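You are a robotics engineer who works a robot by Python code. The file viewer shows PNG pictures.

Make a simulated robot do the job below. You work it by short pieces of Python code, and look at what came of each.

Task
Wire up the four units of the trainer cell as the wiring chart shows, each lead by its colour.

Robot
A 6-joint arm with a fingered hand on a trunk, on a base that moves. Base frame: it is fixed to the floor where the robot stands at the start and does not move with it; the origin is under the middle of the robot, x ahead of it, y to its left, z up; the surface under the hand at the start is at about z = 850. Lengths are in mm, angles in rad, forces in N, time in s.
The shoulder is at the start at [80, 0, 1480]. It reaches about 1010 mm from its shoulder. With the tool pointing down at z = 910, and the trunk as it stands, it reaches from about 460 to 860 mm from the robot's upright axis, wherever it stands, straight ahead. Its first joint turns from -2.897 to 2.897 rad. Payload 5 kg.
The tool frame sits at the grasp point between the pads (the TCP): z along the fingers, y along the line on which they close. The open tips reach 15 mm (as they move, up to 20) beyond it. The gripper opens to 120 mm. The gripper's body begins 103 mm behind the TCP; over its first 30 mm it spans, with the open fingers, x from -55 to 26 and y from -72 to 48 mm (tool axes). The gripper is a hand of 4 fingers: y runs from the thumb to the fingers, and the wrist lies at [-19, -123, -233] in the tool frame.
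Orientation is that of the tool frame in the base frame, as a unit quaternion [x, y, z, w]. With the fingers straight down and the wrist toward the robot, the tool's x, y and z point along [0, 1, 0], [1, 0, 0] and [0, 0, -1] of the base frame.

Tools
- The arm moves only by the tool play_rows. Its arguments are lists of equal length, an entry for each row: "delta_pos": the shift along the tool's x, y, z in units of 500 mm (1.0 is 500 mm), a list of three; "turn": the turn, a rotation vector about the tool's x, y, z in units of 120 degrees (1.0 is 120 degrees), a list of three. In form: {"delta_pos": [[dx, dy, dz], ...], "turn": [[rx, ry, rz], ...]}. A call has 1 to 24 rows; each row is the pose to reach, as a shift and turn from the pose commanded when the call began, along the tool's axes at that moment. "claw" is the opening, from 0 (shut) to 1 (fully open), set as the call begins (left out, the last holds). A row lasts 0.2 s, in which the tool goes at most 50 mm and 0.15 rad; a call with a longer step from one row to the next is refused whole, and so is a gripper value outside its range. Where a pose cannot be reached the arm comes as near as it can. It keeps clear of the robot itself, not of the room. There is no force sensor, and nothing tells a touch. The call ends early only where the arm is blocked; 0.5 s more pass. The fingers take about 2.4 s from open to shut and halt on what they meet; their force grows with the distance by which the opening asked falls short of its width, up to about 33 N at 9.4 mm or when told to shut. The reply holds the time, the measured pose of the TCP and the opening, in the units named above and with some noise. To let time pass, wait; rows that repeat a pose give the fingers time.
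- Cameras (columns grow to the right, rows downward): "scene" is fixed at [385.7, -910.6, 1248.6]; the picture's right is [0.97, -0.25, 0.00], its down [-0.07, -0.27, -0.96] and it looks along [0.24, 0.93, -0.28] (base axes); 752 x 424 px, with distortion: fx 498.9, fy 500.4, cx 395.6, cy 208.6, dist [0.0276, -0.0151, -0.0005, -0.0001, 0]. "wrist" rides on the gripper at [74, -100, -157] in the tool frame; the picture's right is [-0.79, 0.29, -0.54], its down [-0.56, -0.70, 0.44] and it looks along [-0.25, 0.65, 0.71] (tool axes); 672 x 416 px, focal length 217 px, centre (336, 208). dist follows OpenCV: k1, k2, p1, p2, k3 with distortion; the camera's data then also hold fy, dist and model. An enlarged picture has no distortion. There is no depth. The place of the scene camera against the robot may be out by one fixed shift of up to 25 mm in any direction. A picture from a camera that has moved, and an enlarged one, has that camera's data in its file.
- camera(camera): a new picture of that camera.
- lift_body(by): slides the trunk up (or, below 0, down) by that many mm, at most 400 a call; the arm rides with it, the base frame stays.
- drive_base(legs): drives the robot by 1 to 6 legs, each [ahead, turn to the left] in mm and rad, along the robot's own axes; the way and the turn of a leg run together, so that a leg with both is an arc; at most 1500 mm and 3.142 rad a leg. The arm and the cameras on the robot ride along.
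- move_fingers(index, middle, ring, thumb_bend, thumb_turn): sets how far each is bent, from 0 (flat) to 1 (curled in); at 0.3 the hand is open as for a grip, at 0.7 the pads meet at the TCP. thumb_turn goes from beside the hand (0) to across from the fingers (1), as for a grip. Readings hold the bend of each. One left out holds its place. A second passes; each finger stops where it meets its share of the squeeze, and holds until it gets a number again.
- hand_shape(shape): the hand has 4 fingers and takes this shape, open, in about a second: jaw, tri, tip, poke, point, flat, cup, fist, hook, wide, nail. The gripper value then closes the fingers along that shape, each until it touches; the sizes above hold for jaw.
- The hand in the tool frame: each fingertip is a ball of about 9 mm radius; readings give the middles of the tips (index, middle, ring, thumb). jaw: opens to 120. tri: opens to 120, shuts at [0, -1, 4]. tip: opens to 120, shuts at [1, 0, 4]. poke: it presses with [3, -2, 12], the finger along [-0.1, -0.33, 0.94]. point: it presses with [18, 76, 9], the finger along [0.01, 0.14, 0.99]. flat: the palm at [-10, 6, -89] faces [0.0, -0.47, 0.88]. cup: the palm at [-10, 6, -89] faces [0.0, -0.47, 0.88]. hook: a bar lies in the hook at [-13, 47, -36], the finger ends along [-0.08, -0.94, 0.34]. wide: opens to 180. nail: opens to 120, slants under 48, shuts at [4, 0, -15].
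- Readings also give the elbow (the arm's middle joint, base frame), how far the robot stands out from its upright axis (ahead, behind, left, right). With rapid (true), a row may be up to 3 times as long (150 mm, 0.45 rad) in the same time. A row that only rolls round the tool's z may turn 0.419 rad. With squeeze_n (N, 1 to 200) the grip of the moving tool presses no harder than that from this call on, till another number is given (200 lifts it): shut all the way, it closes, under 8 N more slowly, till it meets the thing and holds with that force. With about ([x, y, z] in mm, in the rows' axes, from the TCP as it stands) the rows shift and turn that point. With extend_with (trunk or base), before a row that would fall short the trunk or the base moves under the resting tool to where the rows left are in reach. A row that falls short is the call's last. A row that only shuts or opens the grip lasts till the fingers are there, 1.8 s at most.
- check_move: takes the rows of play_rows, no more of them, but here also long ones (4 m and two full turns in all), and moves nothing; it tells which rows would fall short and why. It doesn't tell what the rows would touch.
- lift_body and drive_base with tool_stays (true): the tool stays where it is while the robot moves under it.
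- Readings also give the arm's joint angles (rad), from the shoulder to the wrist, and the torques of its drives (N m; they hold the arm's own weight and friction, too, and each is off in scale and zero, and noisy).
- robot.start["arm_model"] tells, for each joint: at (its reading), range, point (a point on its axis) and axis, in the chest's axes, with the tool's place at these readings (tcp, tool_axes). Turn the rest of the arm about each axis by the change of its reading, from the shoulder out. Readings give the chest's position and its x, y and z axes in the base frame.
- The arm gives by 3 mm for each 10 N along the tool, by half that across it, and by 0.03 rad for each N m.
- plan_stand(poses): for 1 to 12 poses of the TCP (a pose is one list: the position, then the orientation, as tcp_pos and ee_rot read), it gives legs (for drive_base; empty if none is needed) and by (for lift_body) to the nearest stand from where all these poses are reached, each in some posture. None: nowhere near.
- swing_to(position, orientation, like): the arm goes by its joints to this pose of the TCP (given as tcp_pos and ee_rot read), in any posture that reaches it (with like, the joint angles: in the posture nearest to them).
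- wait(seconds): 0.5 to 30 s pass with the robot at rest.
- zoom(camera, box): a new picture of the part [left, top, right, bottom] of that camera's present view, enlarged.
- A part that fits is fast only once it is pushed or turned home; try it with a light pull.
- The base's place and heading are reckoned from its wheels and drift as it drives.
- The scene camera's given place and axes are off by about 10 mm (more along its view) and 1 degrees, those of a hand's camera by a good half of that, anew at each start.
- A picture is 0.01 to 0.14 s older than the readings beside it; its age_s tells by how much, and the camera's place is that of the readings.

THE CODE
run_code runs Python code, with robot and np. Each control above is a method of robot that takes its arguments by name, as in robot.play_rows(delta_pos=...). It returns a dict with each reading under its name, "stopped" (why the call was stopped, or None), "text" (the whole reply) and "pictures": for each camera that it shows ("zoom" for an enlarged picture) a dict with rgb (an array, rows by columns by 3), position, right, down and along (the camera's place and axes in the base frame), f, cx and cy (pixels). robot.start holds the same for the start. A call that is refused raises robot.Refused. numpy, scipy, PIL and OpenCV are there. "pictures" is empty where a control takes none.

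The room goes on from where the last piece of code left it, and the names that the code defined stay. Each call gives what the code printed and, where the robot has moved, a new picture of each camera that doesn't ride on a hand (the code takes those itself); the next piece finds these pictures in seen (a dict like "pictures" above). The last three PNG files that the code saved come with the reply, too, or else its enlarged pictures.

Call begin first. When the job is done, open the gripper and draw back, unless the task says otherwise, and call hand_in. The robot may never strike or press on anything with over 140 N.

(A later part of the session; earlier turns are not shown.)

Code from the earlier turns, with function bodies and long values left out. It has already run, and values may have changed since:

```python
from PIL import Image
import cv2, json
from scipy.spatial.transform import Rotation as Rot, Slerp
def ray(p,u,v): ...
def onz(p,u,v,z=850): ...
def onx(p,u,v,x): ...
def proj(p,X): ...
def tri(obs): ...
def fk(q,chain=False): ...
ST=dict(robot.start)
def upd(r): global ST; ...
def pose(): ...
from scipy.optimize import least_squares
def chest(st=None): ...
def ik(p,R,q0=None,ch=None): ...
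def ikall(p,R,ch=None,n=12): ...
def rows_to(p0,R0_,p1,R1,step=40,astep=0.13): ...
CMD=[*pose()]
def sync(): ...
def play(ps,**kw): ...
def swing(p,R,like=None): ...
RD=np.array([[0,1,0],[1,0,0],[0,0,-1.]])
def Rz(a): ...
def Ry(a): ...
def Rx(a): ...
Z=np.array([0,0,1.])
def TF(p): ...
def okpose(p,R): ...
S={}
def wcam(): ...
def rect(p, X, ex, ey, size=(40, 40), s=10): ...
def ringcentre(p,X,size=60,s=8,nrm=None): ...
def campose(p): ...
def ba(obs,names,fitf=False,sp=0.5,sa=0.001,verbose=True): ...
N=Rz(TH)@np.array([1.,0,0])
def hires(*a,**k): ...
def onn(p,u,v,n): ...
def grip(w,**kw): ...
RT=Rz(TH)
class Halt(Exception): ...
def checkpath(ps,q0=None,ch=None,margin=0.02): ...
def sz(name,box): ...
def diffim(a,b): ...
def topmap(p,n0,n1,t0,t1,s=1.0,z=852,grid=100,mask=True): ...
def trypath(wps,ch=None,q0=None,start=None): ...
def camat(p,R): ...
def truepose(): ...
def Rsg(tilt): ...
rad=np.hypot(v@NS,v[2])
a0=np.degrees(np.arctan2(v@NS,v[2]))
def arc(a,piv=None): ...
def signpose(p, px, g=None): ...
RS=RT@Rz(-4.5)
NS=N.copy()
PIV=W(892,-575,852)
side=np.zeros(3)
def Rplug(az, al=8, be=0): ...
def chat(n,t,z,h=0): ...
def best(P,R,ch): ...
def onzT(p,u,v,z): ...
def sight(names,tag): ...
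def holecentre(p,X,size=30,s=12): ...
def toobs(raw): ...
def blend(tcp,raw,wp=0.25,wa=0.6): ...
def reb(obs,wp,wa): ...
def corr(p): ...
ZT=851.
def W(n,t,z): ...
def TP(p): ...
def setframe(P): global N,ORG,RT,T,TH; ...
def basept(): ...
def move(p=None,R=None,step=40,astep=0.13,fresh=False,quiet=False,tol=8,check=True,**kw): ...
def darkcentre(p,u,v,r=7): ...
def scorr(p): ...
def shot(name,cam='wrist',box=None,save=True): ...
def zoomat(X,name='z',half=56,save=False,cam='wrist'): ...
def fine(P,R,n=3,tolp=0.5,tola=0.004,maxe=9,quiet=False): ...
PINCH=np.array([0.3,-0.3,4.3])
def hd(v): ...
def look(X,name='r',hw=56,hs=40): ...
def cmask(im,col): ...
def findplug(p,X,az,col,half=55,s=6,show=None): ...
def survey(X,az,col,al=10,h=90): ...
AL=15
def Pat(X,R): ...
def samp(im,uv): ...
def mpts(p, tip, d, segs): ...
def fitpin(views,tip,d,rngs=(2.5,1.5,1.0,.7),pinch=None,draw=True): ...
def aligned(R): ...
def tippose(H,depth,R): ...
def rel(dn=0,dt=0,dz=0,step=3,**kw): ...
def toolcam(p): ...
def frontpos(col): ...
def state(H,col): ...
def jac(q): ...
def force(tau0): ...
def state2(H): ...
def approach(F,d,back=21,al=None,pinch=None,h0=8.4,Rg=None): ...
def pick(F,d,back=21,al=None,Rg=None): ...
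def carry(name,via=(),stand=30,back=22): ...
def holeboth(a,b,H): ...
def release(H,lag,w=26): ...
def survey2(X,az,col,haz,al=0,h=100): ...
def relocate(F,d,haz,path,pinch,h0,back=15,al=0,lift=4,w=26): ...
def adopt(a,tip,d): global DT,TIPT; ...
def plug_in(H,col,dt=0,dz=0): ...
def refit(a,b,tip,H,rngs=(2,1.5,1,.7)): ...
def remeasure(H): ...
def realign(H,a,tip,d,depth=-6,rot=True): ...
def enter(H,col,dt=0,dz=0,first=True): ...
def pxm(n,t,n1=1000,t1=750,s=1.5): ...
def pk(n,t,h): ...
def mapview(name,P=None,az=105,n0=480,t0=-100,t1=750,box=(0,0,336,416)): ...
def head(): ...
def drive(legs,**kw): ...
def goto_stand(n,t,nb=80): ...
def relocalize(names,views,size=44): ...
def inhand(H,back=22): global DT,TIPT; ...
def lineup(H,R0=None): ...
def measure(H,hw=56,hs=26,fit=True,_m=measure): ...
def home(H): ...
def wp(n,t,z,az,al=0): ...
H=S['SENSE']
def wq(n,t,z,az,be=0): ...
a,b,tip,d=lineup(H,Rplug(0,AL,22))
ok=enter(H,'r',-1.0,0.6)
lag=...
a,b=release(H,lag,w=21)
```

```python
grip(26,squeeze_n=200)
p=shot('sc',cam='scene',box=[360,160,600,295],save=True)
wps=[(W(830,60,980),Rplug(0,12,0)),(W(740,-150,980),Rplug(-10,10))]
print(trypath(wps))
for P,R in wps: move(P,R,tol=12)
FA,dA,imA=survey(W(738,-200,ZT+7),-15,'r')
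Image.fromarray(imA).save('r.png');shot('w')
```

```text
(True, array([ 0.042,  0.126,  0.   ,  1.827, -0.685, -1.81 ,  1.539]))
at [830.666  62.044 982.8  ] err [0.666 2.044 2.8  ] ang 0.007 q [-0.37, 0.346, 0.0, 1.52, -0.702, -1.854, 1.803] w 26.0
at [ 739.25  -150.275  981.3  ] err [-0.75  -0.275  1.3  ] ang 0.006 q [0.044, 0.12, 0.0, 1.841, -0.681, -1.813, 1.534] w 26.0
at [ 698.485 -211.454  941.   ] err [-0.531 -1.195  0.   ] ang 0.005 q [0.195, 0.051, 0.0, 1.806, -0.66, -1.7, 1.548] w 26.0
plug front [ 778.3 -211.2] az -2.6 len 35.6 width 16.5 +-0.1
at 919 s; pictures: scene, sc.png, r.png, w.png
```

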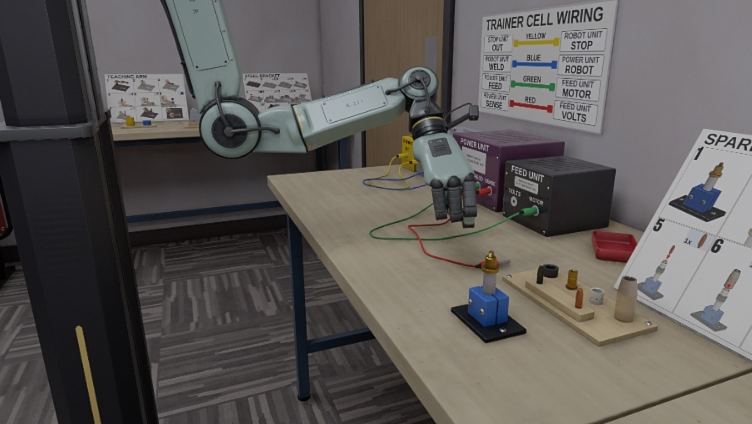

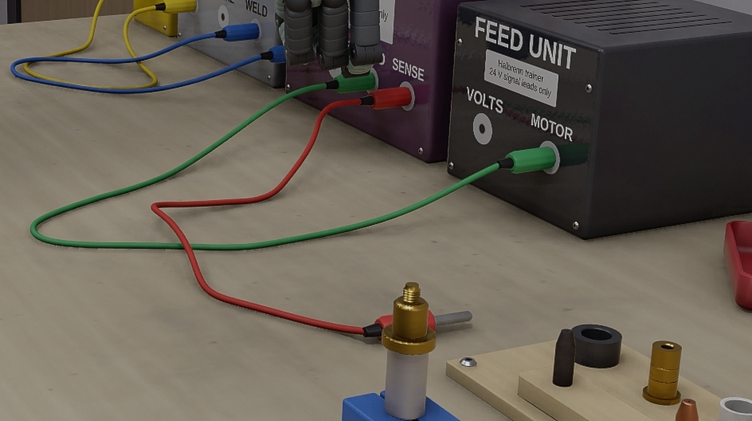

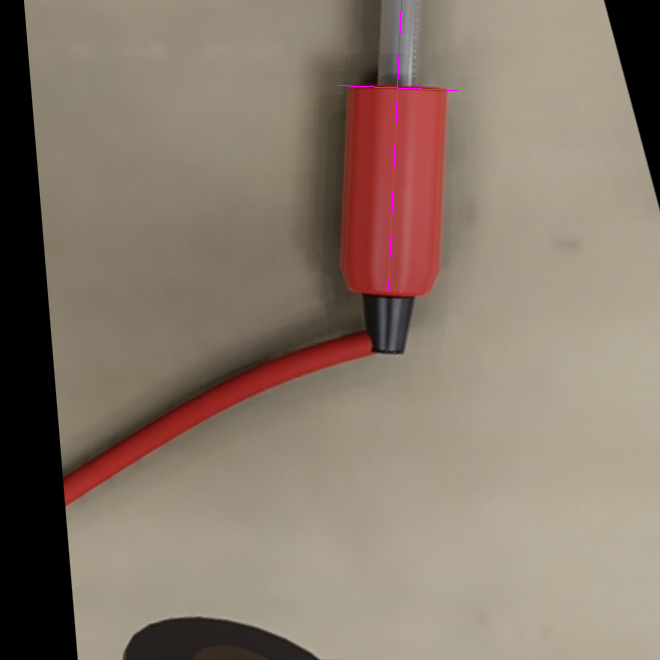

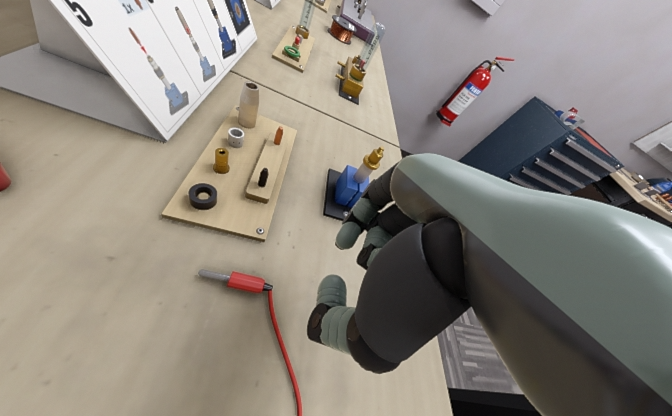

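```python
upd(robot.hand_shape(shape='tip'));sync();grip(26,squeeze_n=200)
hz=hd(dA)
print(trypath([(W(763,-210,858),Rplug(hz,0)),(W(800,-150,858),Rplug(-5,0))]))
relocate(FA,dA,hz,[(780,-180,-3),(812,-145,-5)],PINCH,10.5)
move(CMD[0]+Z*50,step=20)
upd(robot.hand_shape(shape='nail'));sync();grip(26,squeeze_n=200)
FA,dA,imA=survey(W(812,-145,ZT+7),-5,'r')
Image.fromarray(imA).save('r.png');shot('w')
```

```text
(True, array([ 0.048,  0.336,  0.   ,  1.198, -0.645, -1.562,  1.62 ]))
fine err [-0.408 -1.148 -0.416] [ 3.08  -2.622  2.949]
9 [ 0.3 -0.1  8.7] 15.15 7.47
4 [ 0.9 -0.3  3.8] 14.08 7.48
1 [ 0.5 -0.9  1.3] 14.0 7.46
-1 [-0.6 -1.8 -1. ] 14.33 7.38
-2.5 [-0.4 -2.1 -1.3] 13.56 5.97
closed 6.6
moved [ 813.09  -144.953  871.1  ] [1.415 0.32  1.3  ] 6.2 5
down 6.2
at [ 812.628 -144.677  945.7  ] err [ 0.953  0.595 -0.6  ] ang 0.007 q [0.04, 0.354, 0.0, 1.428, -0.654, -1.761, 1.482] w 25.9
at [ 774.379 -161.809  941.2  ] err [-1.011  0.065  0.2  ] ang 0.001 q [0.075, 0.164, 0.0, 1.662, -0.649, -1.641, 1.527] w 26.9
plug front [ 826.4 -145.7] az -2.9 len 35.8 width 16.1 +-0.1
at 943 s; pictures: scene, r.png, w.png
```

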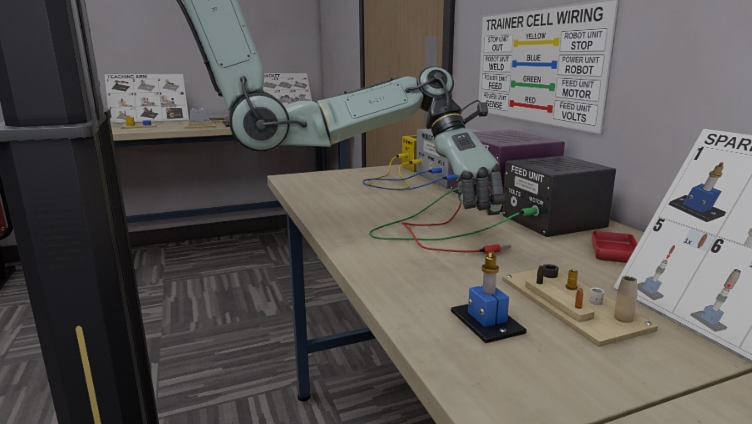

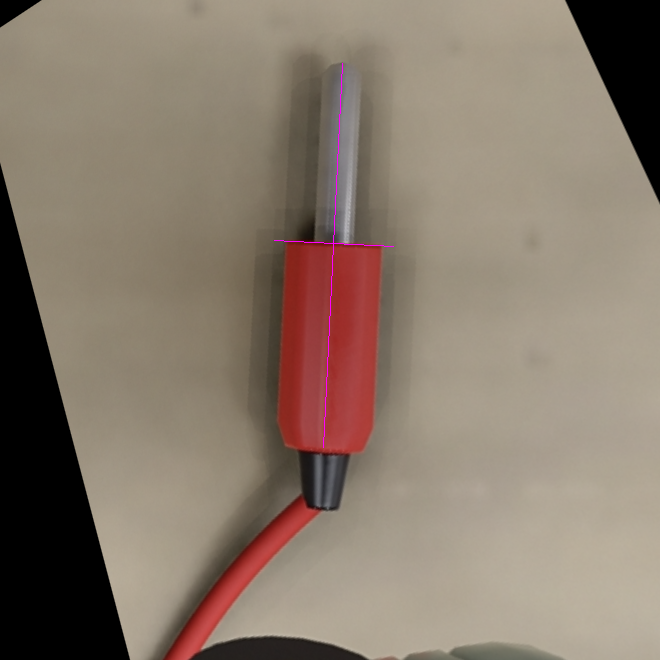

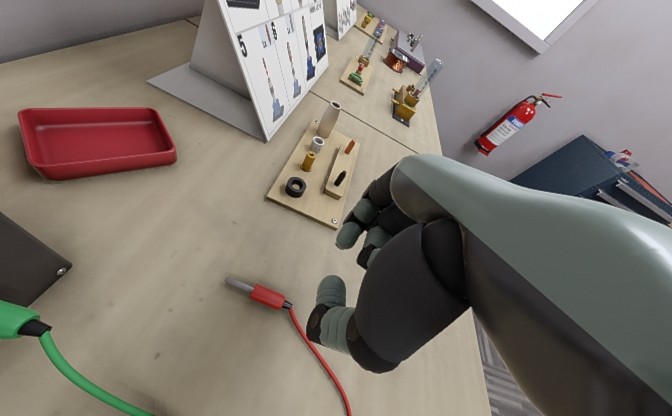

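```python
G,Pg,Rg=pick(FA,dA,back=22)
```

```text
fine err [0.424 0.271 0.031] [ 3.513 -0.977 -5.229]
9 [-0.8 -0.5  8.7] 13.2 7.55
4 [-0.5 -1.6  3.7] 13.0 8.58
1 [-0.2 -0.2  1.3] 13.29 7.78
-1 [-0.1 -0.4  0.9] 12.34 6.39
-2.5 [ 0.  -0.2  1.1] 10.74 6.18
closed 11.4 [5.7, 13.3, -14.8] [3.3, -17.8, -17.2]
lifted 9.8 [4.7, 11.8, -14.5] [2.8, -17.9, -15.9]
at 954 s; pictures: scene, r.png
```

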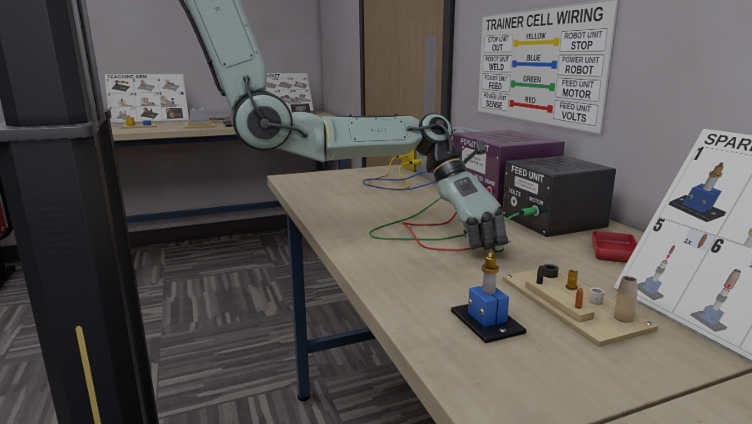

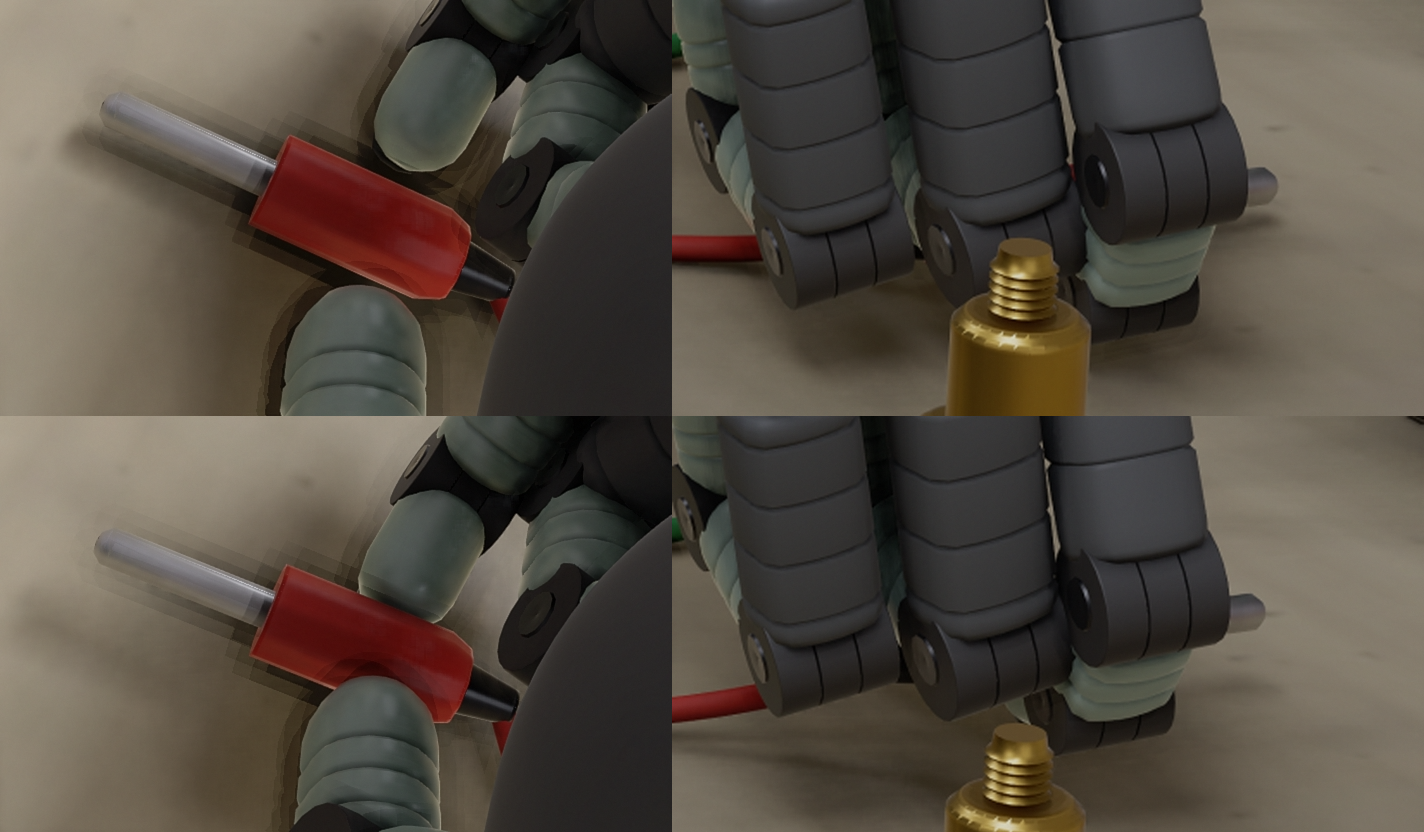

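```python
H=S['VOLTS'];print(TP(H))
wps=[(CMD[0]+Z*35,CMD[1]),wq(825,-80,935,-10),wq(860,-10,935,-18,3),wq(882,14,922,-22,3)]
print(trypath(wps+[wq(888,7,902,0,3),wq(960,7,902,0,3)]))
for i,(P,R) in enumerate(wps):
    move(P,R,step=8 if i==0 else 15,astep=.07,tol=10)
    if ST['grip_width']<5: raise Halt('lost')
fine(*wps[-1],n=2)
a,b=inhand(H)
X=holeboth(a,b,H)
```

```text
[970.    7.  901.2]
(True, array([-0.197,  0.667,  0.   ,  0.704, -0.655, -1.315,  2.009]))
at [ 805.11 -146.12  891.4 ] err [ 0.173 -1.241  1.219] ang 0.010 q [0.04, 0.169, 0.0, 1.492, -0.651, -1.44, 1.684] w 9.8
at [824.624 -81.678 918.8  ] err [-0.199  0.626  0.097] ang 0.004 q [-0.11, 0.264, 0.0, 1.445, -0.691, -1.642, 1.862] w 9.8
at [859.674 -11.191 917.9  ] err [-0.094  0.252 -0.705] ang 0.004 q [-0.222, 0.429, 0.0, 1.213, -0.637, -1.735, 2.117] w 9.8
at [881.32   11.707 905.   ] err [-0.349 -0.87  -0.605] ang 0.004 q [-0.255, 0.55, 0.0, 0.972, -0.616, -1.698, 2.274] w 9.8
fine err [-0.022  0.061  0.026] [-0.928 -5.188  0.881]
tip [930.941  -1.754 919.826] yaw -18.9 pitch -1.5 med res mm 0.11 60
fit tip - hole [-39.059  -8.754  18.626] via pinch yaw -17.9 pitch -0.3 len 51.2
in tool [52.936 -5.77   0.135] [ 0.957 -0.06   0.283]
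hole wrist [ 0.    -1.02  -2.444] scene [-0.    -0.268 -0.175]
hole both [-0.238 -0.294 -0.195] [0.18585595121485146, 0.18585595121484413]
at 961 s; pictures: scene, r.png, r2.png
```

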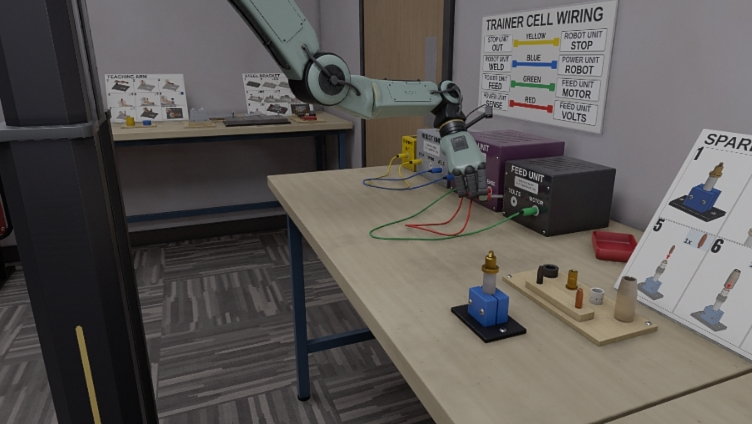

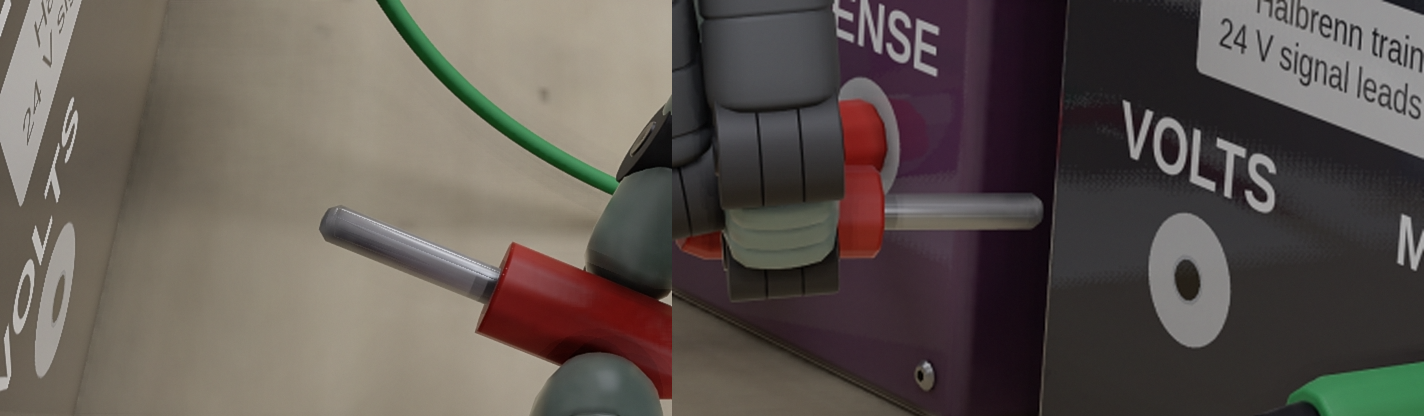

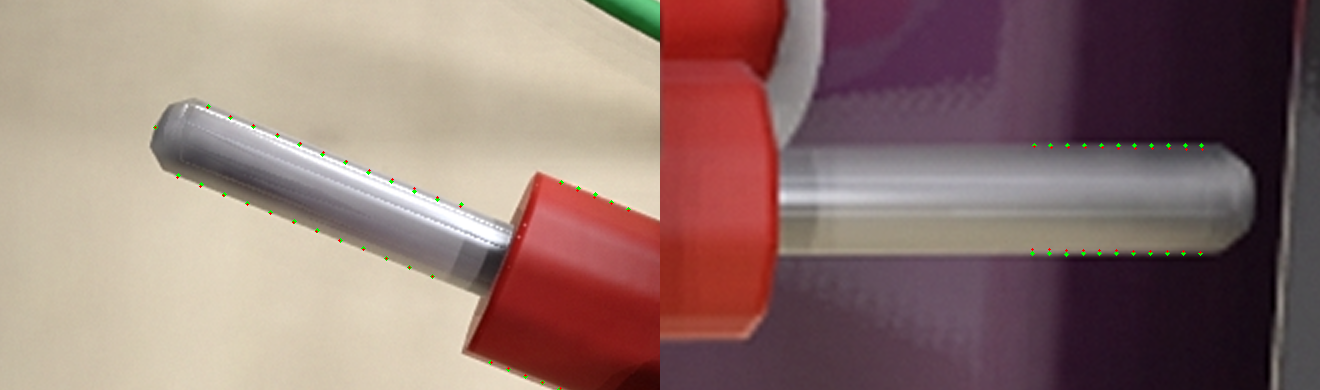

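```python
a,b,tip,d=lineup(H,Rplug(0,AL,3))
X=holeboth(a,b,H)
```

```text
fine err [-1.045  0.844  0.063] [ 1.272  3.037 -1.081]
predicted tip - hole [-8.334  0.658  0.637] yaw -0.1 pitch -0.1
tip [961.57    7.383 901.76 ] yaw -0.6 pitch -0.3 med res mm 0.08 54
fit tip - hole [-8.43   0.383  0.56 ] via pinch yaw 0.2 pitch 0.5 len 51.1
hole wrist [ 0.    -0.794 -0.578] scene [-0.    -0.284 -0.1  ]
hole both [-0.127 -0.508 -0.015] [0.03569794798165686, 0.0356979479813055]
at 966 s; pictures: scene, r.png, r2.png
```

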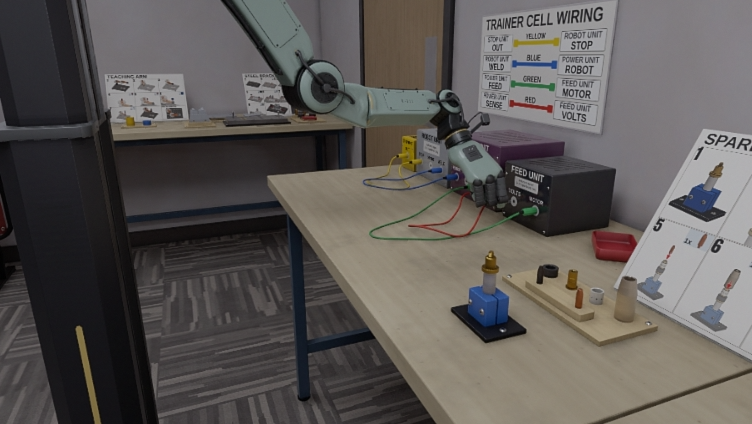

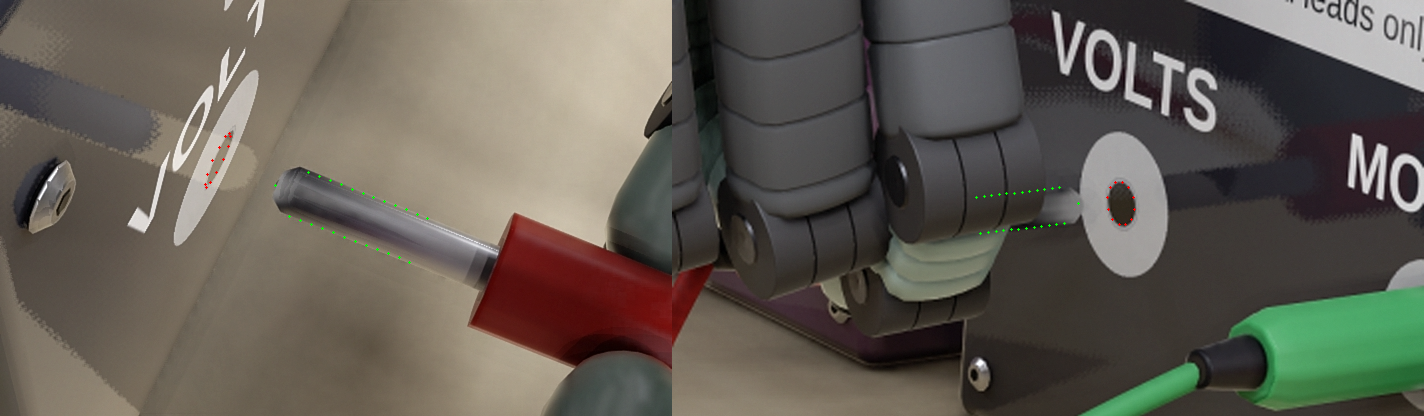

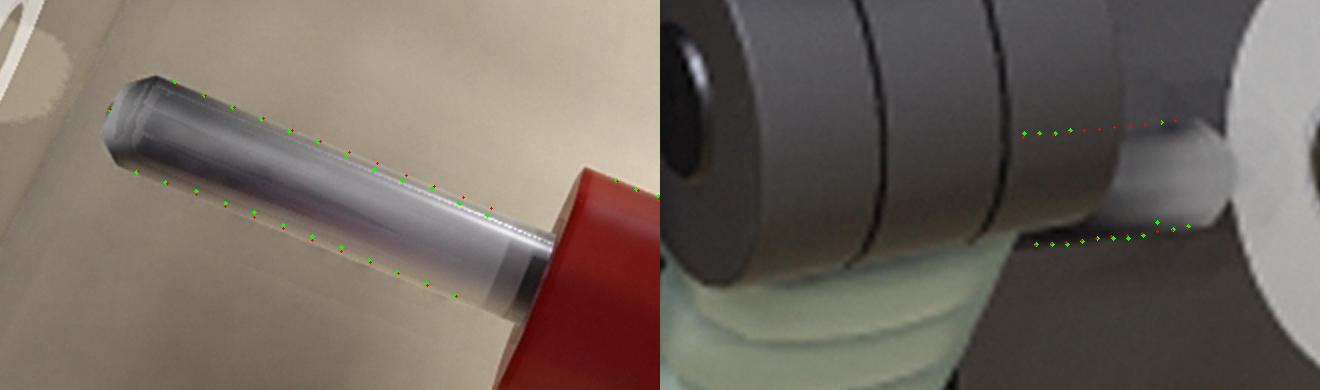

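```python
adopt(a,tip,d)
ok=enter(H,'r',-0.9,-0.55)
if ok:
    e,lag=home(H)
    if e[0]>30: a,b=release(H,lag,w=24)
    else: look(H-N*15,hw=56,hs=26)
else: look(H-N*15,hw=56,hs=26)
```

```text
tip [-8.4  0.4  0.6] lag [-0.9  0.4  0.5] front [-0.2 -0.2] w 9.8 [4.7, 11.8, -14.5] [2.8, -17.9, -15.9]
tip [ 1.  -0.4 -0. ] lag [-0.1  0.2  0.4] front [-0.2 -0.2] w 9.8 [4.7, 11.8, -14.5] [2.8, -17.9, -15.9]
tip [ 2.9 -1.  -0.6] lag [-1.7 -0.3 -0.1] front [-0.1 -0.2] w 9.8 [4.7, 11.8, -14.5] [2.8, -17.9, -15.9]
tip [ 7.3 -1.2 -0.9] lag [-1.3 -0.1 -0.8] front [-0.1 -0.1] w 9.8 [4.7, 11.8, -14.5] [2.8, -17.9, -15.9]
tip [10.  -0.2 -0.1] lag [-3.   0.6  0.9] front [0.4 0.4] w 9.6 [4.8, 13.2, -13.7] [2.8, -17.9, -15.9]
tip [14.1 -0.6  0.9] lag [-2.1  0.7  1.3] front [3.  3.1] w 9.1 [4.9, 11.9, -14.3] [3.5, -17.4, -17.8]
tip [14.4 -1.2  0.3] lag [-2.1 -0.1  0.8] w 7.3 tau [-1.48, 0.62]
tip [17.5 -0.5  0.1] lag [-1.8  0.5  0.9] w 6.6 tau [-1.55, 0.8]
tip [19.8 -0.6  0.7] lag [-2.9 -0.   1.1] w 6.6 tau [-1.35, 0.82]
tip [22.  -0.6  0.4] lag [-3.1  0.   1.5] w 6.6 tau [-1.74, 1.54]
tip [22.3 -1.4  1. ] lag [-6.6 -0.1  1.6] w 6.5 tau [-1.75, 2.04]
tip [26.3 -0.2  0.5] lag [-5.   0.6  1. ] w 6.6 tau [-1.76, 1.92]
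tip [29.3 -0.5  0.9] lag [-5.1  0.5  2. ] w 6.6 tau [-1.67, 1.82]
tip [30.7 -1.2  0.4] lag [-6.3 -0.4  1.1] w 6.7 tau [-1.67, 1.96]
tip [33.4 -1.7  0.4] lag [-4.8 -1.5  1.2] w 6.7 tau [-1.67, 1.91]
tip [33.7 -1.7  0.3] lag [-6.5 -1.5  1.2] w 6.7 tau [-1.85, 2.55]
tip [34.4 -0.5  0.8] lag [-8.5  0.8  1.1] w 6.6 tau [-2.05, 3.22]
tip [36.  -1.1 -0.2] lag [-8.7 -0.6  0.5] w 6.6 tau [-1.98, 3.32]
tip [36.  -1.   0.5] lag [-10.9   0.3   1.4] w 6.7 tau [-2.19, 4.0]
at [898.567   5.535 937.2  ] err [-2.316  1.342  1.525] ang 0.002 q [-0.225, 0.442, 0.0, 1.239, -0.642, -1.6, 1.908] w 25.0
at 987 s; pictures: scene, r.png
```

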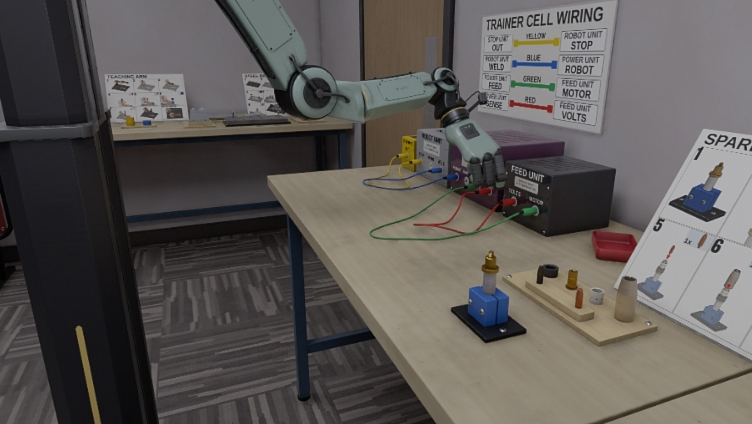

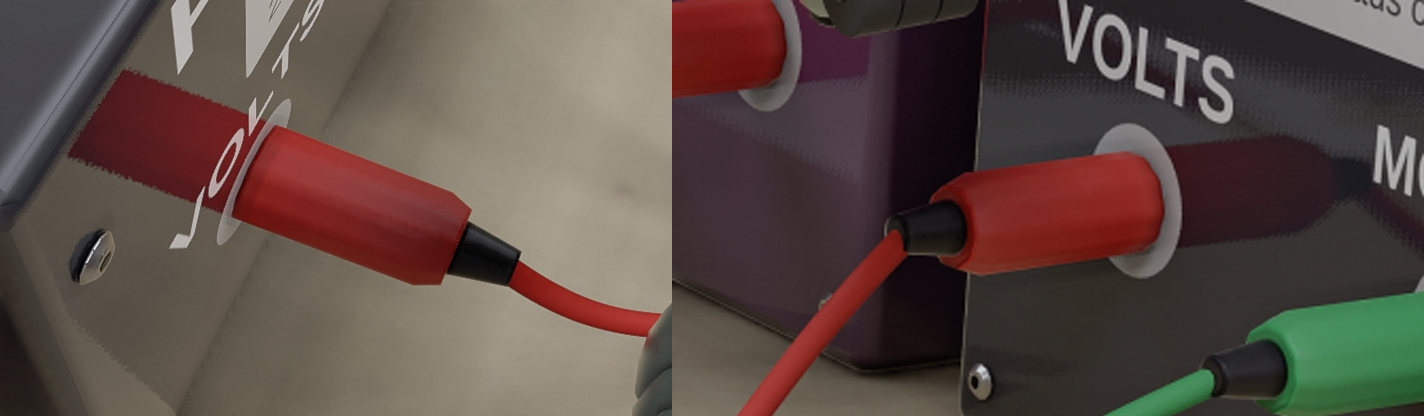

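```python
wps=[(W(820,20,1040),Rplug(10,5)),(W(780,150,1110),Rplug(70,0)),(W(760,260,1120),Rplug(105,0))]
print(trypath(wps))
for P,R in wps[:2]: move(P,R,tol=12)
p=mapview('map',P=W(760,260,1120))
```

```text
(True, array([-0.528,  0.291,  0.   ,  2.081, -0.158, -1.741,  0.183]))
at [ 819.868   19.408 1040.3  ] err [-0.132 -0.592  0.3  ] ang 0.005 q [-0.276, 0.347, 0.0, 1.717, -0.709, -1.95, 1.386] w 25.0
at [ 779.283  149.351 1111.4  ] err [-0.717 -0.649  1.4  ] ang 0.007 q [-0.438, 0.264, 0.0, 2.094, -0.454, -1.843, 0.545] w 24.5
at [ 760.115  259.805 1123.5  ] err [ 0.115 -0.195  3.5  ] ang 0.003 q [-0.527, 0.295, 0.0, 2.089, -0.154, -1.752, 0.182] w 24.5
at 992 s; pictures: scene, map.png, r.png
```

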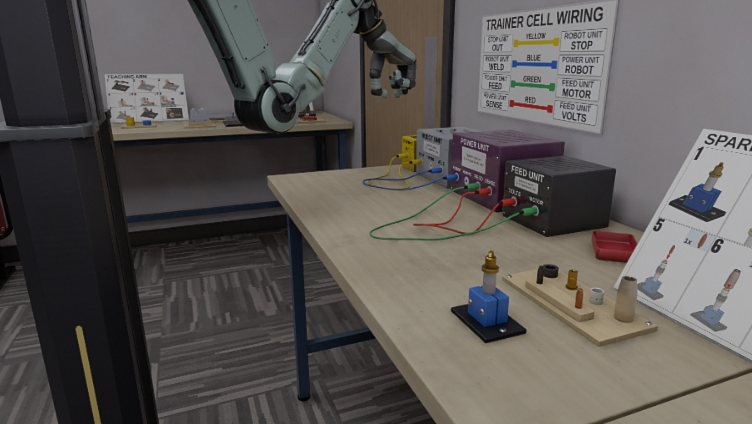

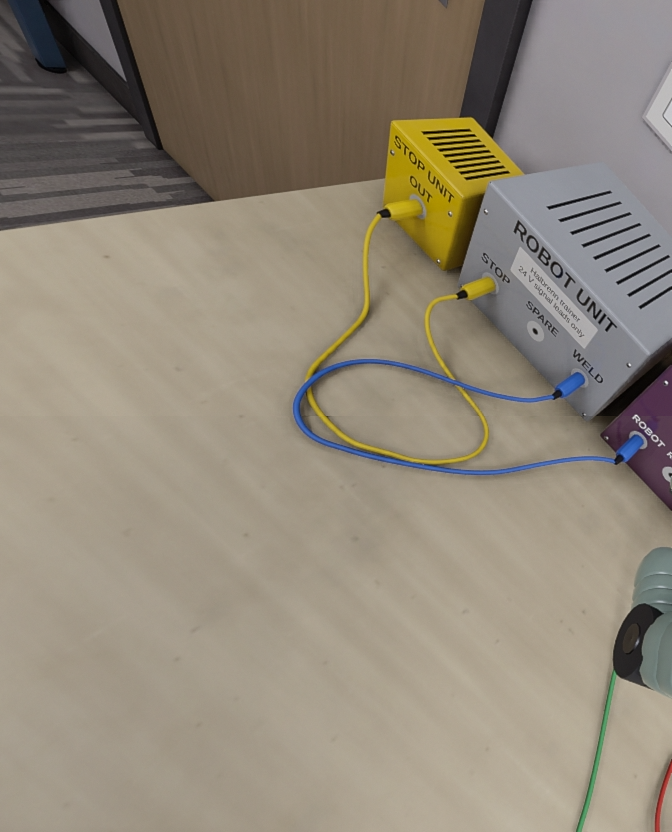

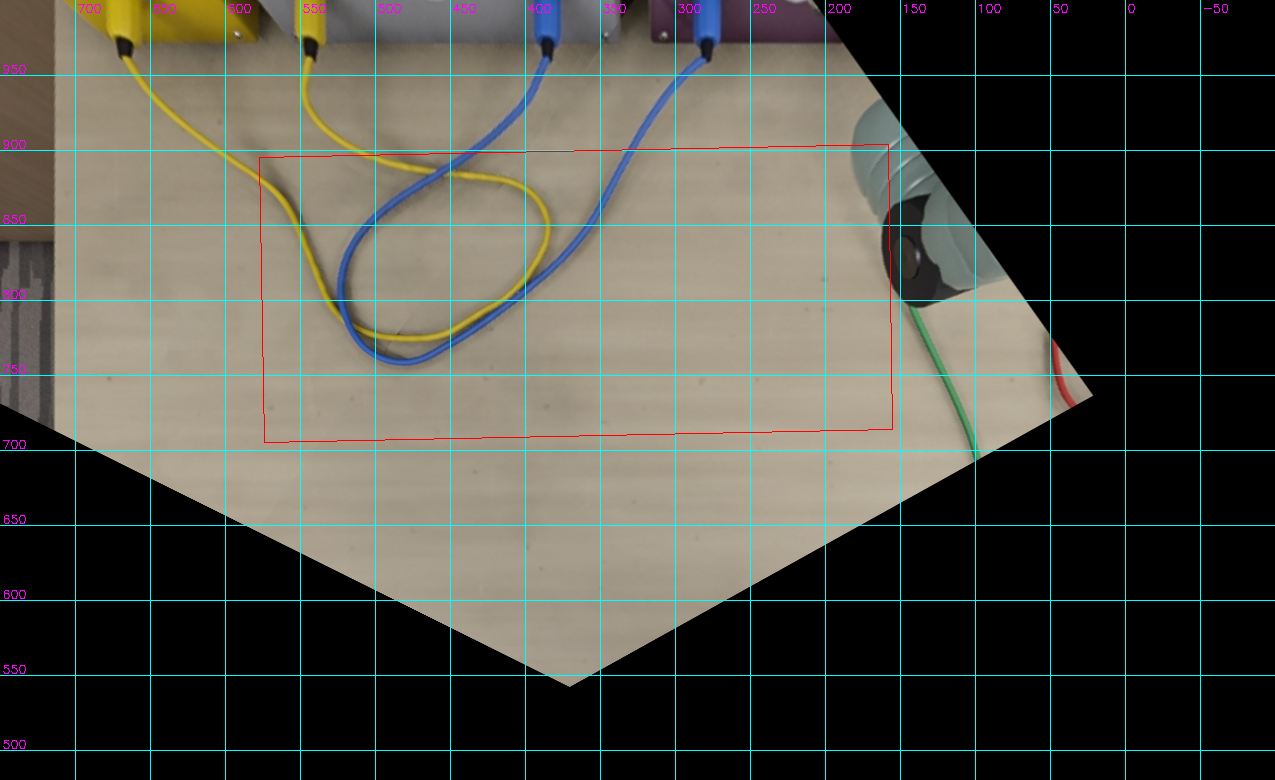

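```python
move(W(820,0,1140),RT@Ry(-15)@RD,tol=12)
upd(robot.hand_shape(shape='tri'));sync();grip(50,squeeze_n=200)
upd(robot.lift_body(by=40));sync();print(chest()[0],TP(CMD[0]))
goto_stand(186,-581)
shot('w')
```

```text
at [ 819.237    0.069 1139.9  ] err [-0.763  0.069 -0.1  ] ang 0.007 q [0.063, 0.134, 0.0, 2.239, 0.059, -1.468, -0.047] w 24.5
[ 197.9   41.  1554.3] [ 819.897   -2.161 1179.2  ]
base [84.169 -2.044  0.   ] head -0.2 None tcp [ 699.323   -0.188 1178.8  ] 50.2
base [82.305  4.731  0.   ] head 90.9 None tcp [  71.392  617.673 1181.1  ] 50.2
base [  89.284 -589.567    0.   ] head 90.2 None tcp [  87.569   24.552 1180.8  ] 50.2
base [  89.014 -590.638    0.   ] head 2.2 None tcp [ 703.338 -567.794 1178.8  ] 50.2
base [ 187.244 -590.492    0.   ] head 2.1 None tcp [ 806.306 -563.944 1179.3  ] 50.2
at 1015 s; pictures: scene, w.png
```

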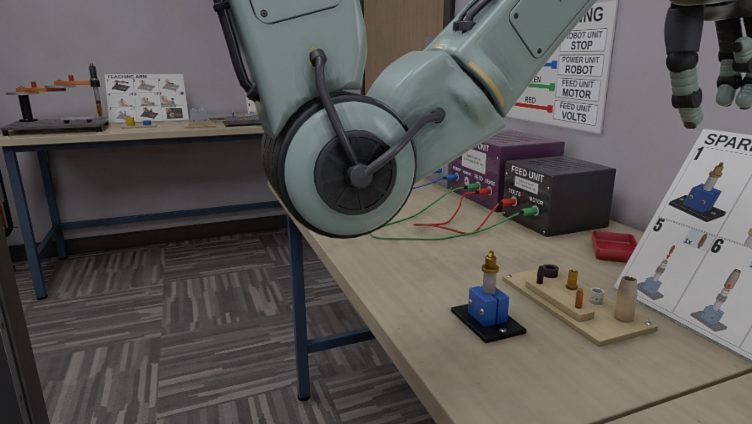

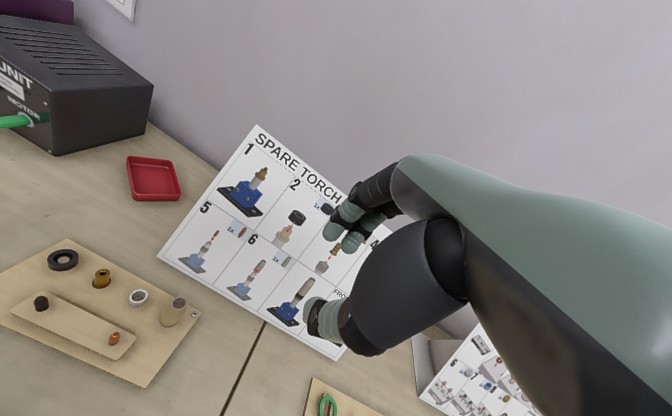

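```python
upd(robot.wait(seconds=.5))
p1=hires('h1',k=2)
move(W(860,-680,1170),RT@Ry(-20)@RD,tol=12);upd(robot.wait(seconds=.5))
p2=hires('h2',k=2)
```

```text
at [ 855.698 -679.182 1172.4  ] err [-4.302  0.818  2.4  ] ang 0.004 q [0.319, 0.206, 0.0, 2.049, 0.246, -1.288, -0.229] w 50.2
at 1017 s; pictures: scene, h1.png, h2.png
```

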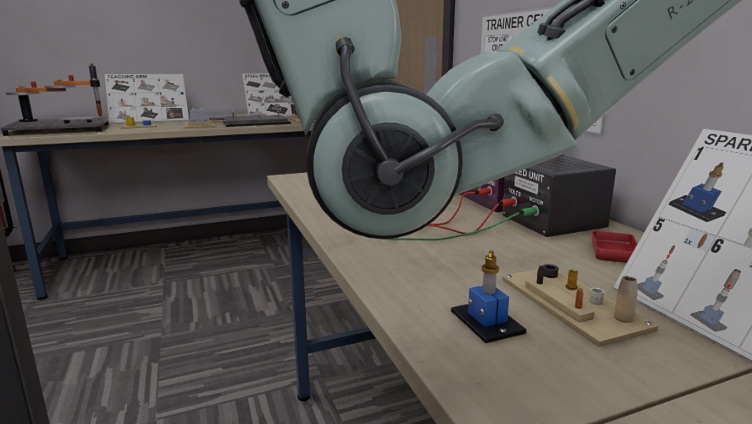

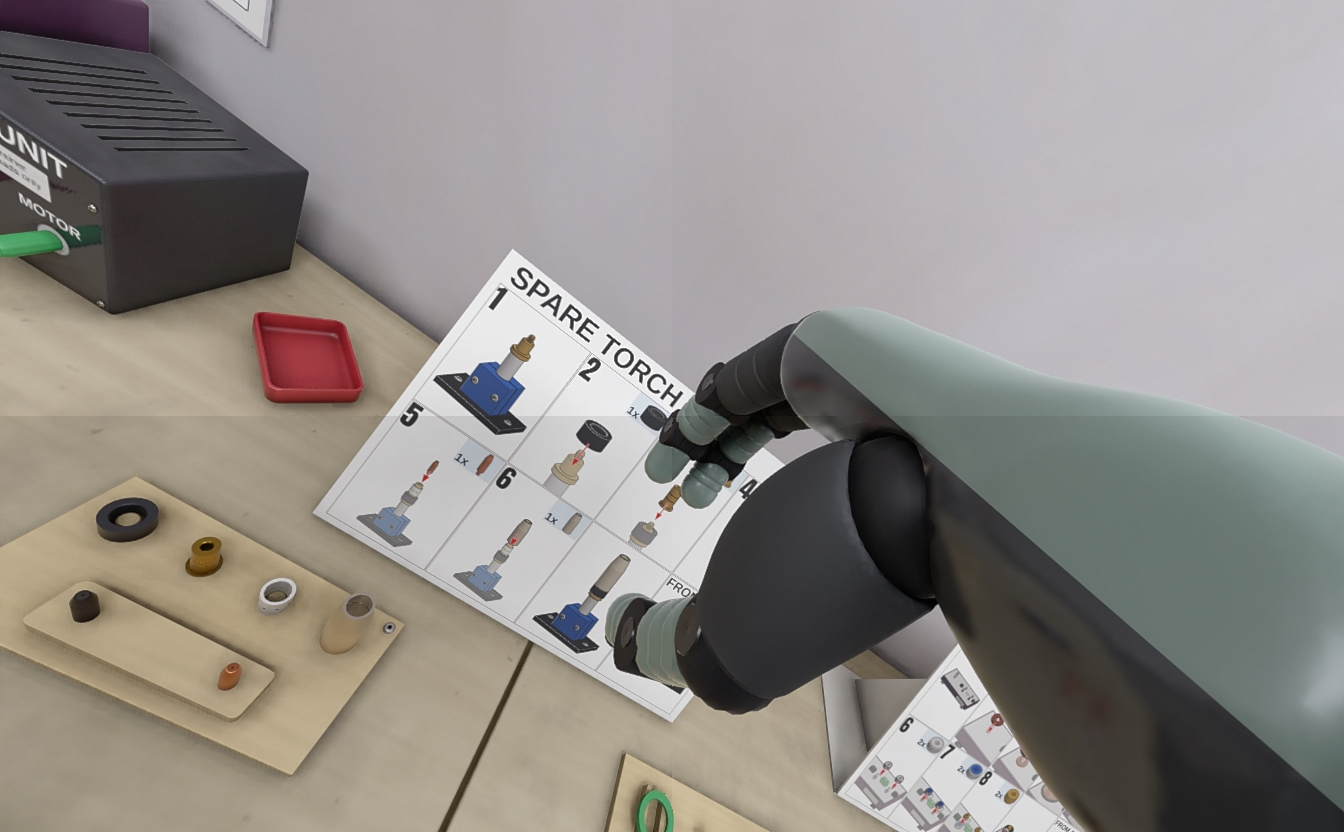

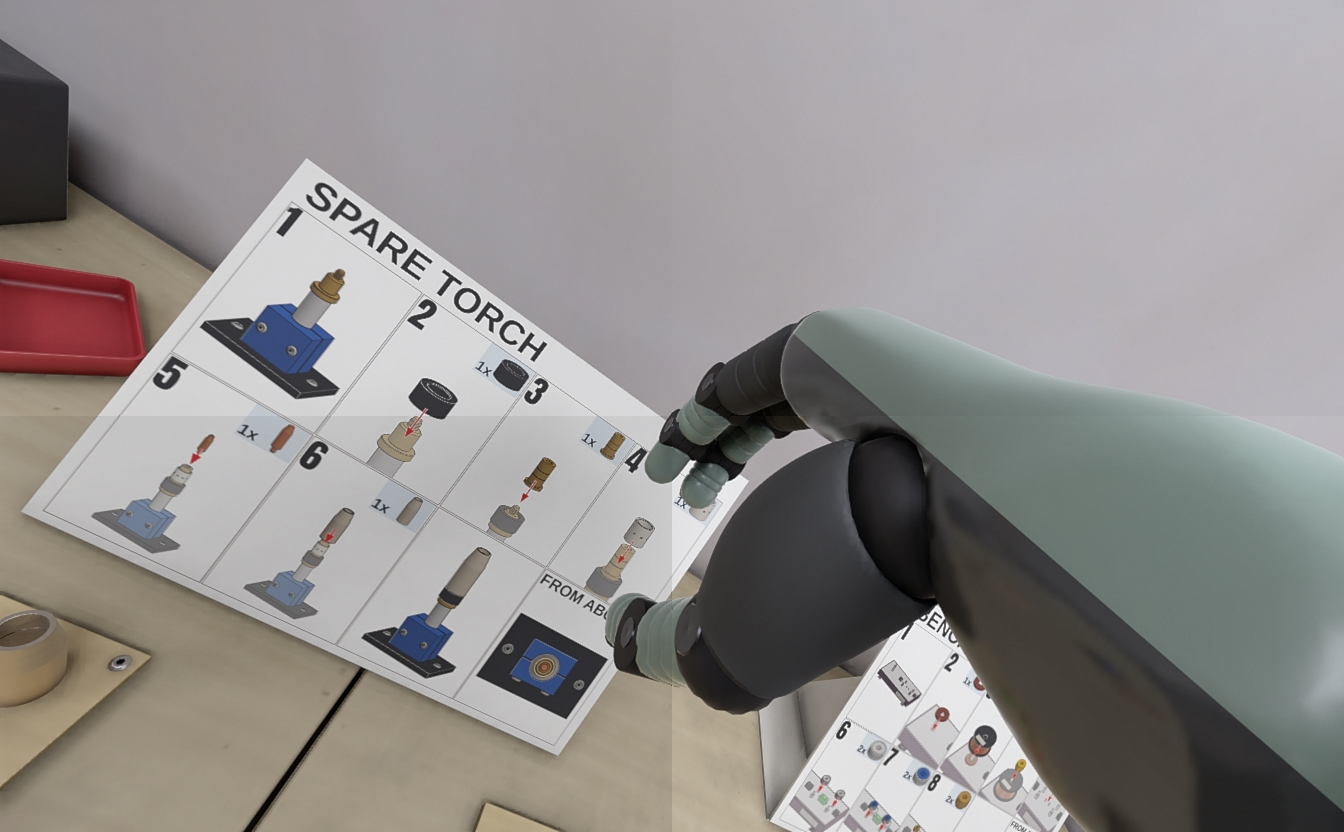

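```python
def signfit(obs,o0,tilt0=29.4):
    M=dict(TL=(210,297),BL=(210,0),BR=(-210,0),TR=(-210,297))
    def f(x):
        R=Rot.from_rotvec(x[3:]).as_matrix();o=x[:3];res=[]
        for p,px in obs:
            for k,uv in px.items():
                X=o+R@np.array([0,M[k][0],M[k][1]]);res+=list((proj(p,X)-uv)*434/p['f'])
        return res
    s=least_squares(f,np.r_[o0,Rot.from_matrix(RT@Ry(tilt0)).as_rotvec()])
    R=Rot.from_rotvec(s.x[3:]).as_matrix();o=s.x[:3]
    print('bottom mid',TP(o),'yaw,tilt,roll',Rot.from_matrix(RT.T@R).as_euler('ZYX',degrees=True),'top mid',TP(o+R@np.array([0,0,297])),'res',np.round(s.fun,1))
    return o,R
px1=dict(TL=(512.5,249),BL=(313,513),BR=(671,721));px2=dict(TL=(306,158),BL=(22,511),BR=(558,755),TR=(748,481))
o,Rb=signfit([(p1,px1),(p2,px2)],W(900,-575,853))
signfit([(p2,px2)],W(900,-575,853))
for k in ('TL','BL','BR'):
    X,e=tri([(p1,*px1[k]),(p2,*px2[k])]);print(k,TP(X),np.round(e,1))
print(TP(onz(p2,*px2['BL'],853)),TP(onz(p2,*px2['BR'],853)),TP(onz(p1,403,623,863)),TP(onz(p1,137,477,863)))
print(PIV,NS,side,rad,a0,RS)
```

```text
bottom mid [ 903.283 -587.502  857.96 ] yaw,tilt,roll [-0.25  29.909  0.266] top mid [1051.364 -589.526 1115.403] res [-1.  -0.3 -0.4 -2.1  1.5 -0.2 -0.3  1.7 -0.8 -0.6  1.5 -0.7  0.2  2. ]
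bottom mid [ 903.131 -586.866  858.609] yaw,tilt,roll [-0.609 30.037 -0.017] top mid [1051.788 -588.36  1115.724] res [-0.7  1.3 -0.5 -1.5  1.4 -0.3  0.2  0.8]
TL [1049.685 -381.414 1118.632] [0.4 0.4]
BL [ 903.128 -379.349  860.505] [0.7 0.7]
BR [ 902.306 -797.561  854.129] [0.1 0.1]
[ 907.022 -375.036  853.   ] [ 902.657 -798.09   853.   ] [ 858.753 -500.921  863.   ] [ 860.115 -276.168  863.   ]
[ 973.204 -423.277  852.   ] [0.987 0.162 0.   ] [0. 0. 0.] 273.11983686931734 30.259345910302216 [[ 0.996 -0.084  0.   ]
 [ 0.084  0.996  0.   ]
 [ 0.     0.     1.   ]]
at 1017 s; pictures: none, as the robot has not moved
```

```python
RS=RT@Rz(-0.3);NS=RS[:,0].copy();side=np.zeros(3)
UPB=RS@Ry(29.7)@Z
Gs=W(1037,-588.5,1089)
PIV=Gs-NS*rad*np.sin(np.radians(a0))-Z*rad*np.cos(np.radians(a0));print(TP(PIV))
for TL0 in (22,18,15):
    wps=[(W(960,-588,1190),Rsg(0)),(Gs+UPB*65,Rsg(TL0-3)),(Gs,Rsg(TL0))]+[(arc(a),Rsg(TL0-(a0-a))) for a in (25,20,15,9)]+[(arc(9)+Z*100,Rsg(-5)),(arc(9)+Z*190,Rsg(-7)),(W(870,-588,1313),Rsg(-7))]
    print(TL0,trypath(wps))
```

```text
[ 899.373 -587.779  853.092]
22 (False, ((6, 18.3, array([ 0.068,  1.277,  0.   ,  0.208,  0.007, -1.132, -0.026])), 21))
18 (False, ((6, 5.2, array([ 0.068,  1.271,  0.   ,  0.208,  0.011, -1.084, -0.03 ])), 21))
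15 (True, array([ 0.087,  0.606,  0.   ,  2.069,  0.034, -1.908, -0.022]))
at 1017 s; pictures: none, as the robot has not moved
```

```python
ch=chest();ch2=(ch[0]-Z*50,ch[1]);TL0=22
wps=[(W(960,-588,1190),Rsg(0)),(Gs+UPB*65,Rsg(TL0-3)),(Gs,Rsg(TL0))]+[(arc(a),Rsg(TL0-(a0-a))) for a in (25,20,15,9)]+[(arc(9)+Z*60,Rsg(-3))]
r_=trypath(wps,ch=ch2);print(r_)
if r_[0]:
    move(W(860,-640,1230),RT@Ry(-10)@RD,tol=12)
    upd(robot.lift_body(by=-50));sync()
    for P,R in wps[:2]: move(P,R,tol=12,step=25)
    fine(*wps[1],n=1)
    move(Gs+UPB*42,Rsg(TL0),step=10);fine(Gs+UPB*42,Rsg(TL0),n=1)
    upd(robot.wait(seconds=.5));p3=hires('h3',k=2)
```

```text
(False, ((6, 11.9, array([ 0.068,  1.343,  0.   ,  0.208,  0.008, -1.212, -0.026])), 15))
at 1017 s; pictures: none, as the robot has not moved
```

```python
print({k:ST[k] for k in ST if 'stand' in k or 'out' in k})
ch=chest()
for dn in (0,20):
  for dz in (0,-50,-100):
    for tl in (15,18,22):
        q,e=ik(Gs,Rsg(tl),np.array([0.07,1,0,.8,0,-1.3,0]),(ch[0]+Z*dz+N*dn,ch[1]));print(dn,dz,tl,'%.1f'%e,q.round(2))
```

```text
{'stands out': [725.0, 296.0, 338.0, 338.0], "joints allow a turn about the tool's z of": [1.745, -1.571], 'out of reach, approached as far as the arm can': 'row 3 (row 3: joint 5 at its end (1 is at the shoulder); short by 10.0 mm and 0.035 rad)'}
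0 0 15 0.0 [ 0.07  1.03  0.    0.55  0.01 -1.2  -0.03]
0 0 18 1.0 [ 0.07  1.2   0.    0.21  0.01 -1.07 -0.03]
0 0 22 14.1 [ 0.07  1.2   0.    0.21  0.01 -1.12 -0.03]
0 -50 15 0.0 [ 0.07  1.03  0.    0.71  0.01 -1.35 -0.03]
0 -50 18 0.0 [ 0.07  1.11  0.    0.55  0.01 -1.33 -0.03]
0 -50 22 4.9 [ 0.07  1.27  0.    0.21  0.01 -1.21 -0.03]
0 -100 15 0.0 [ 0.07  1.05  0.    0.8   0.01 -1.47 -0.03]
0 -100 18 0.0 [ 0.07  1.12  0.    0.67  0.01 -1.46 -0.03]
0 -100 22 0.0 [ 0.07  1.27  0.    0.36  0.01 -1.37 -0.03]
20 0 15 0.0 [ 0.07  0.92  0.    0.78  0.01 -1.32 -0.03]
20 0 18 0.0 [ 0.07  0.99  0.    0.65  0.01 -1.31 -0.03]
20 0 22 0.0 [ 0.07  1.15  0.    0.32  0.01 -1.2  -0.03]
20 -50 15 0.0 [ 0.07  0.94  0.    0.89  0.01 -1.45 -0.03]
20 -50 18 0.0 [ 0.07  1.    0.    0.78  0.01 -1.45 -0.03]
20 -50 22 0.0 [ 0.07  1.09  0.    0.58  0.01 -1.42 -0.03]
20 -100 15 0.0 [ 0.07  0.98  0.    0.96  0.01 -1.56 -0.03]
20 -100 18 0.0 [ 0.07  1.03  0.    0.86  0.01 -1.56 -0.03]
20 -100 22 0.0 [ 0.07  1.11  0.    0.69  0.01 -1.54 -0.03]
at 1017 s; pictures: none, as the robot has not moved
```

```python
ch=chest();ch2=(ch[0]-Z*55,ch[1]);TL0=18
wps=[(W(960,-588,1190),Rsg(0)),(Gs+UPB*65,Rsg(TL0-6)),(Gs+UPB*42,Rsg(TL0-4)),(Gs,Rsg(TL0))]+[(arc(a),Rsg(TL0-(a0-a))) for a in (25,20,15,9)]+[(arc(9)+Z*60,Rsg(-5))]
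r_=trypath(wps,ch=ch2);print(r_)
if r_[0]:
    move(W(860,-640,1230),RT@Ry(-10)@RD,tol=12)
    upd(robot.lift_body(by=-55));sync()
    for P,R in wps[:2]: move(P,R,tol=12,step=25)
    fine(*wps[1],n=1)
    move(*wps[2],step=10);fine(*wps[2],n=1)
    upd(robot.wait(seconds=.5));p3=hires('h3',k=2)
    im=p3['rgb'].copy()
    for s_ in np.linspace(-210,210,15):
        u,v=proj(p3,o+Rb@np.array([0,s_,297]));cv2.circle(im,(int(u),int(v)),2,(255,0,0),-1)
    Image.fromarray(im).save('h3.png')
```

```text
(True, array([ 0.08 ,  0.61 ,  0.   ,  1.755,  0.026, -1.632, -0.027]))
at [ 856.815 -638.861 1232.7  ] err [-3.185  1.139  2.7  ] ang 0.008 q [0.208, 0.396, 0.0, 2.086, 0.122, -1.66, -0.106] w 49.9
at [ 960.649 -584.12  1188.3  ] err [ 0.649  3.88  -1.7  ] ang 0.007 q [0.07, 0.712, 0.0, 1.609, 0.012, -1.682, -0.021] w 50.0
at [1068.179 -587.269 1143.6  ] err [-1.025  1.399 -1.861] ang 0.009 q [0.065, 1.161, 0.0, 0.592, 0.007, -1.325, -0.026] w 50.0
fine err [ 1.05  -1.476 -1.239] [ 1.489 -5.546  1.846]
at [1058.363 -589.158 1125.4  ] err [ 0.554 -0.549 -0.083] ang 0.005 q [0.07, 1.122, 0.0, 0.625, 0.009, -1.34, -0.03] w 50.0
fine err [-0.599 -0.556  0.364] [0.744 1.152 1.669]
at 1026 s; pictures: scene, h3.png
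```

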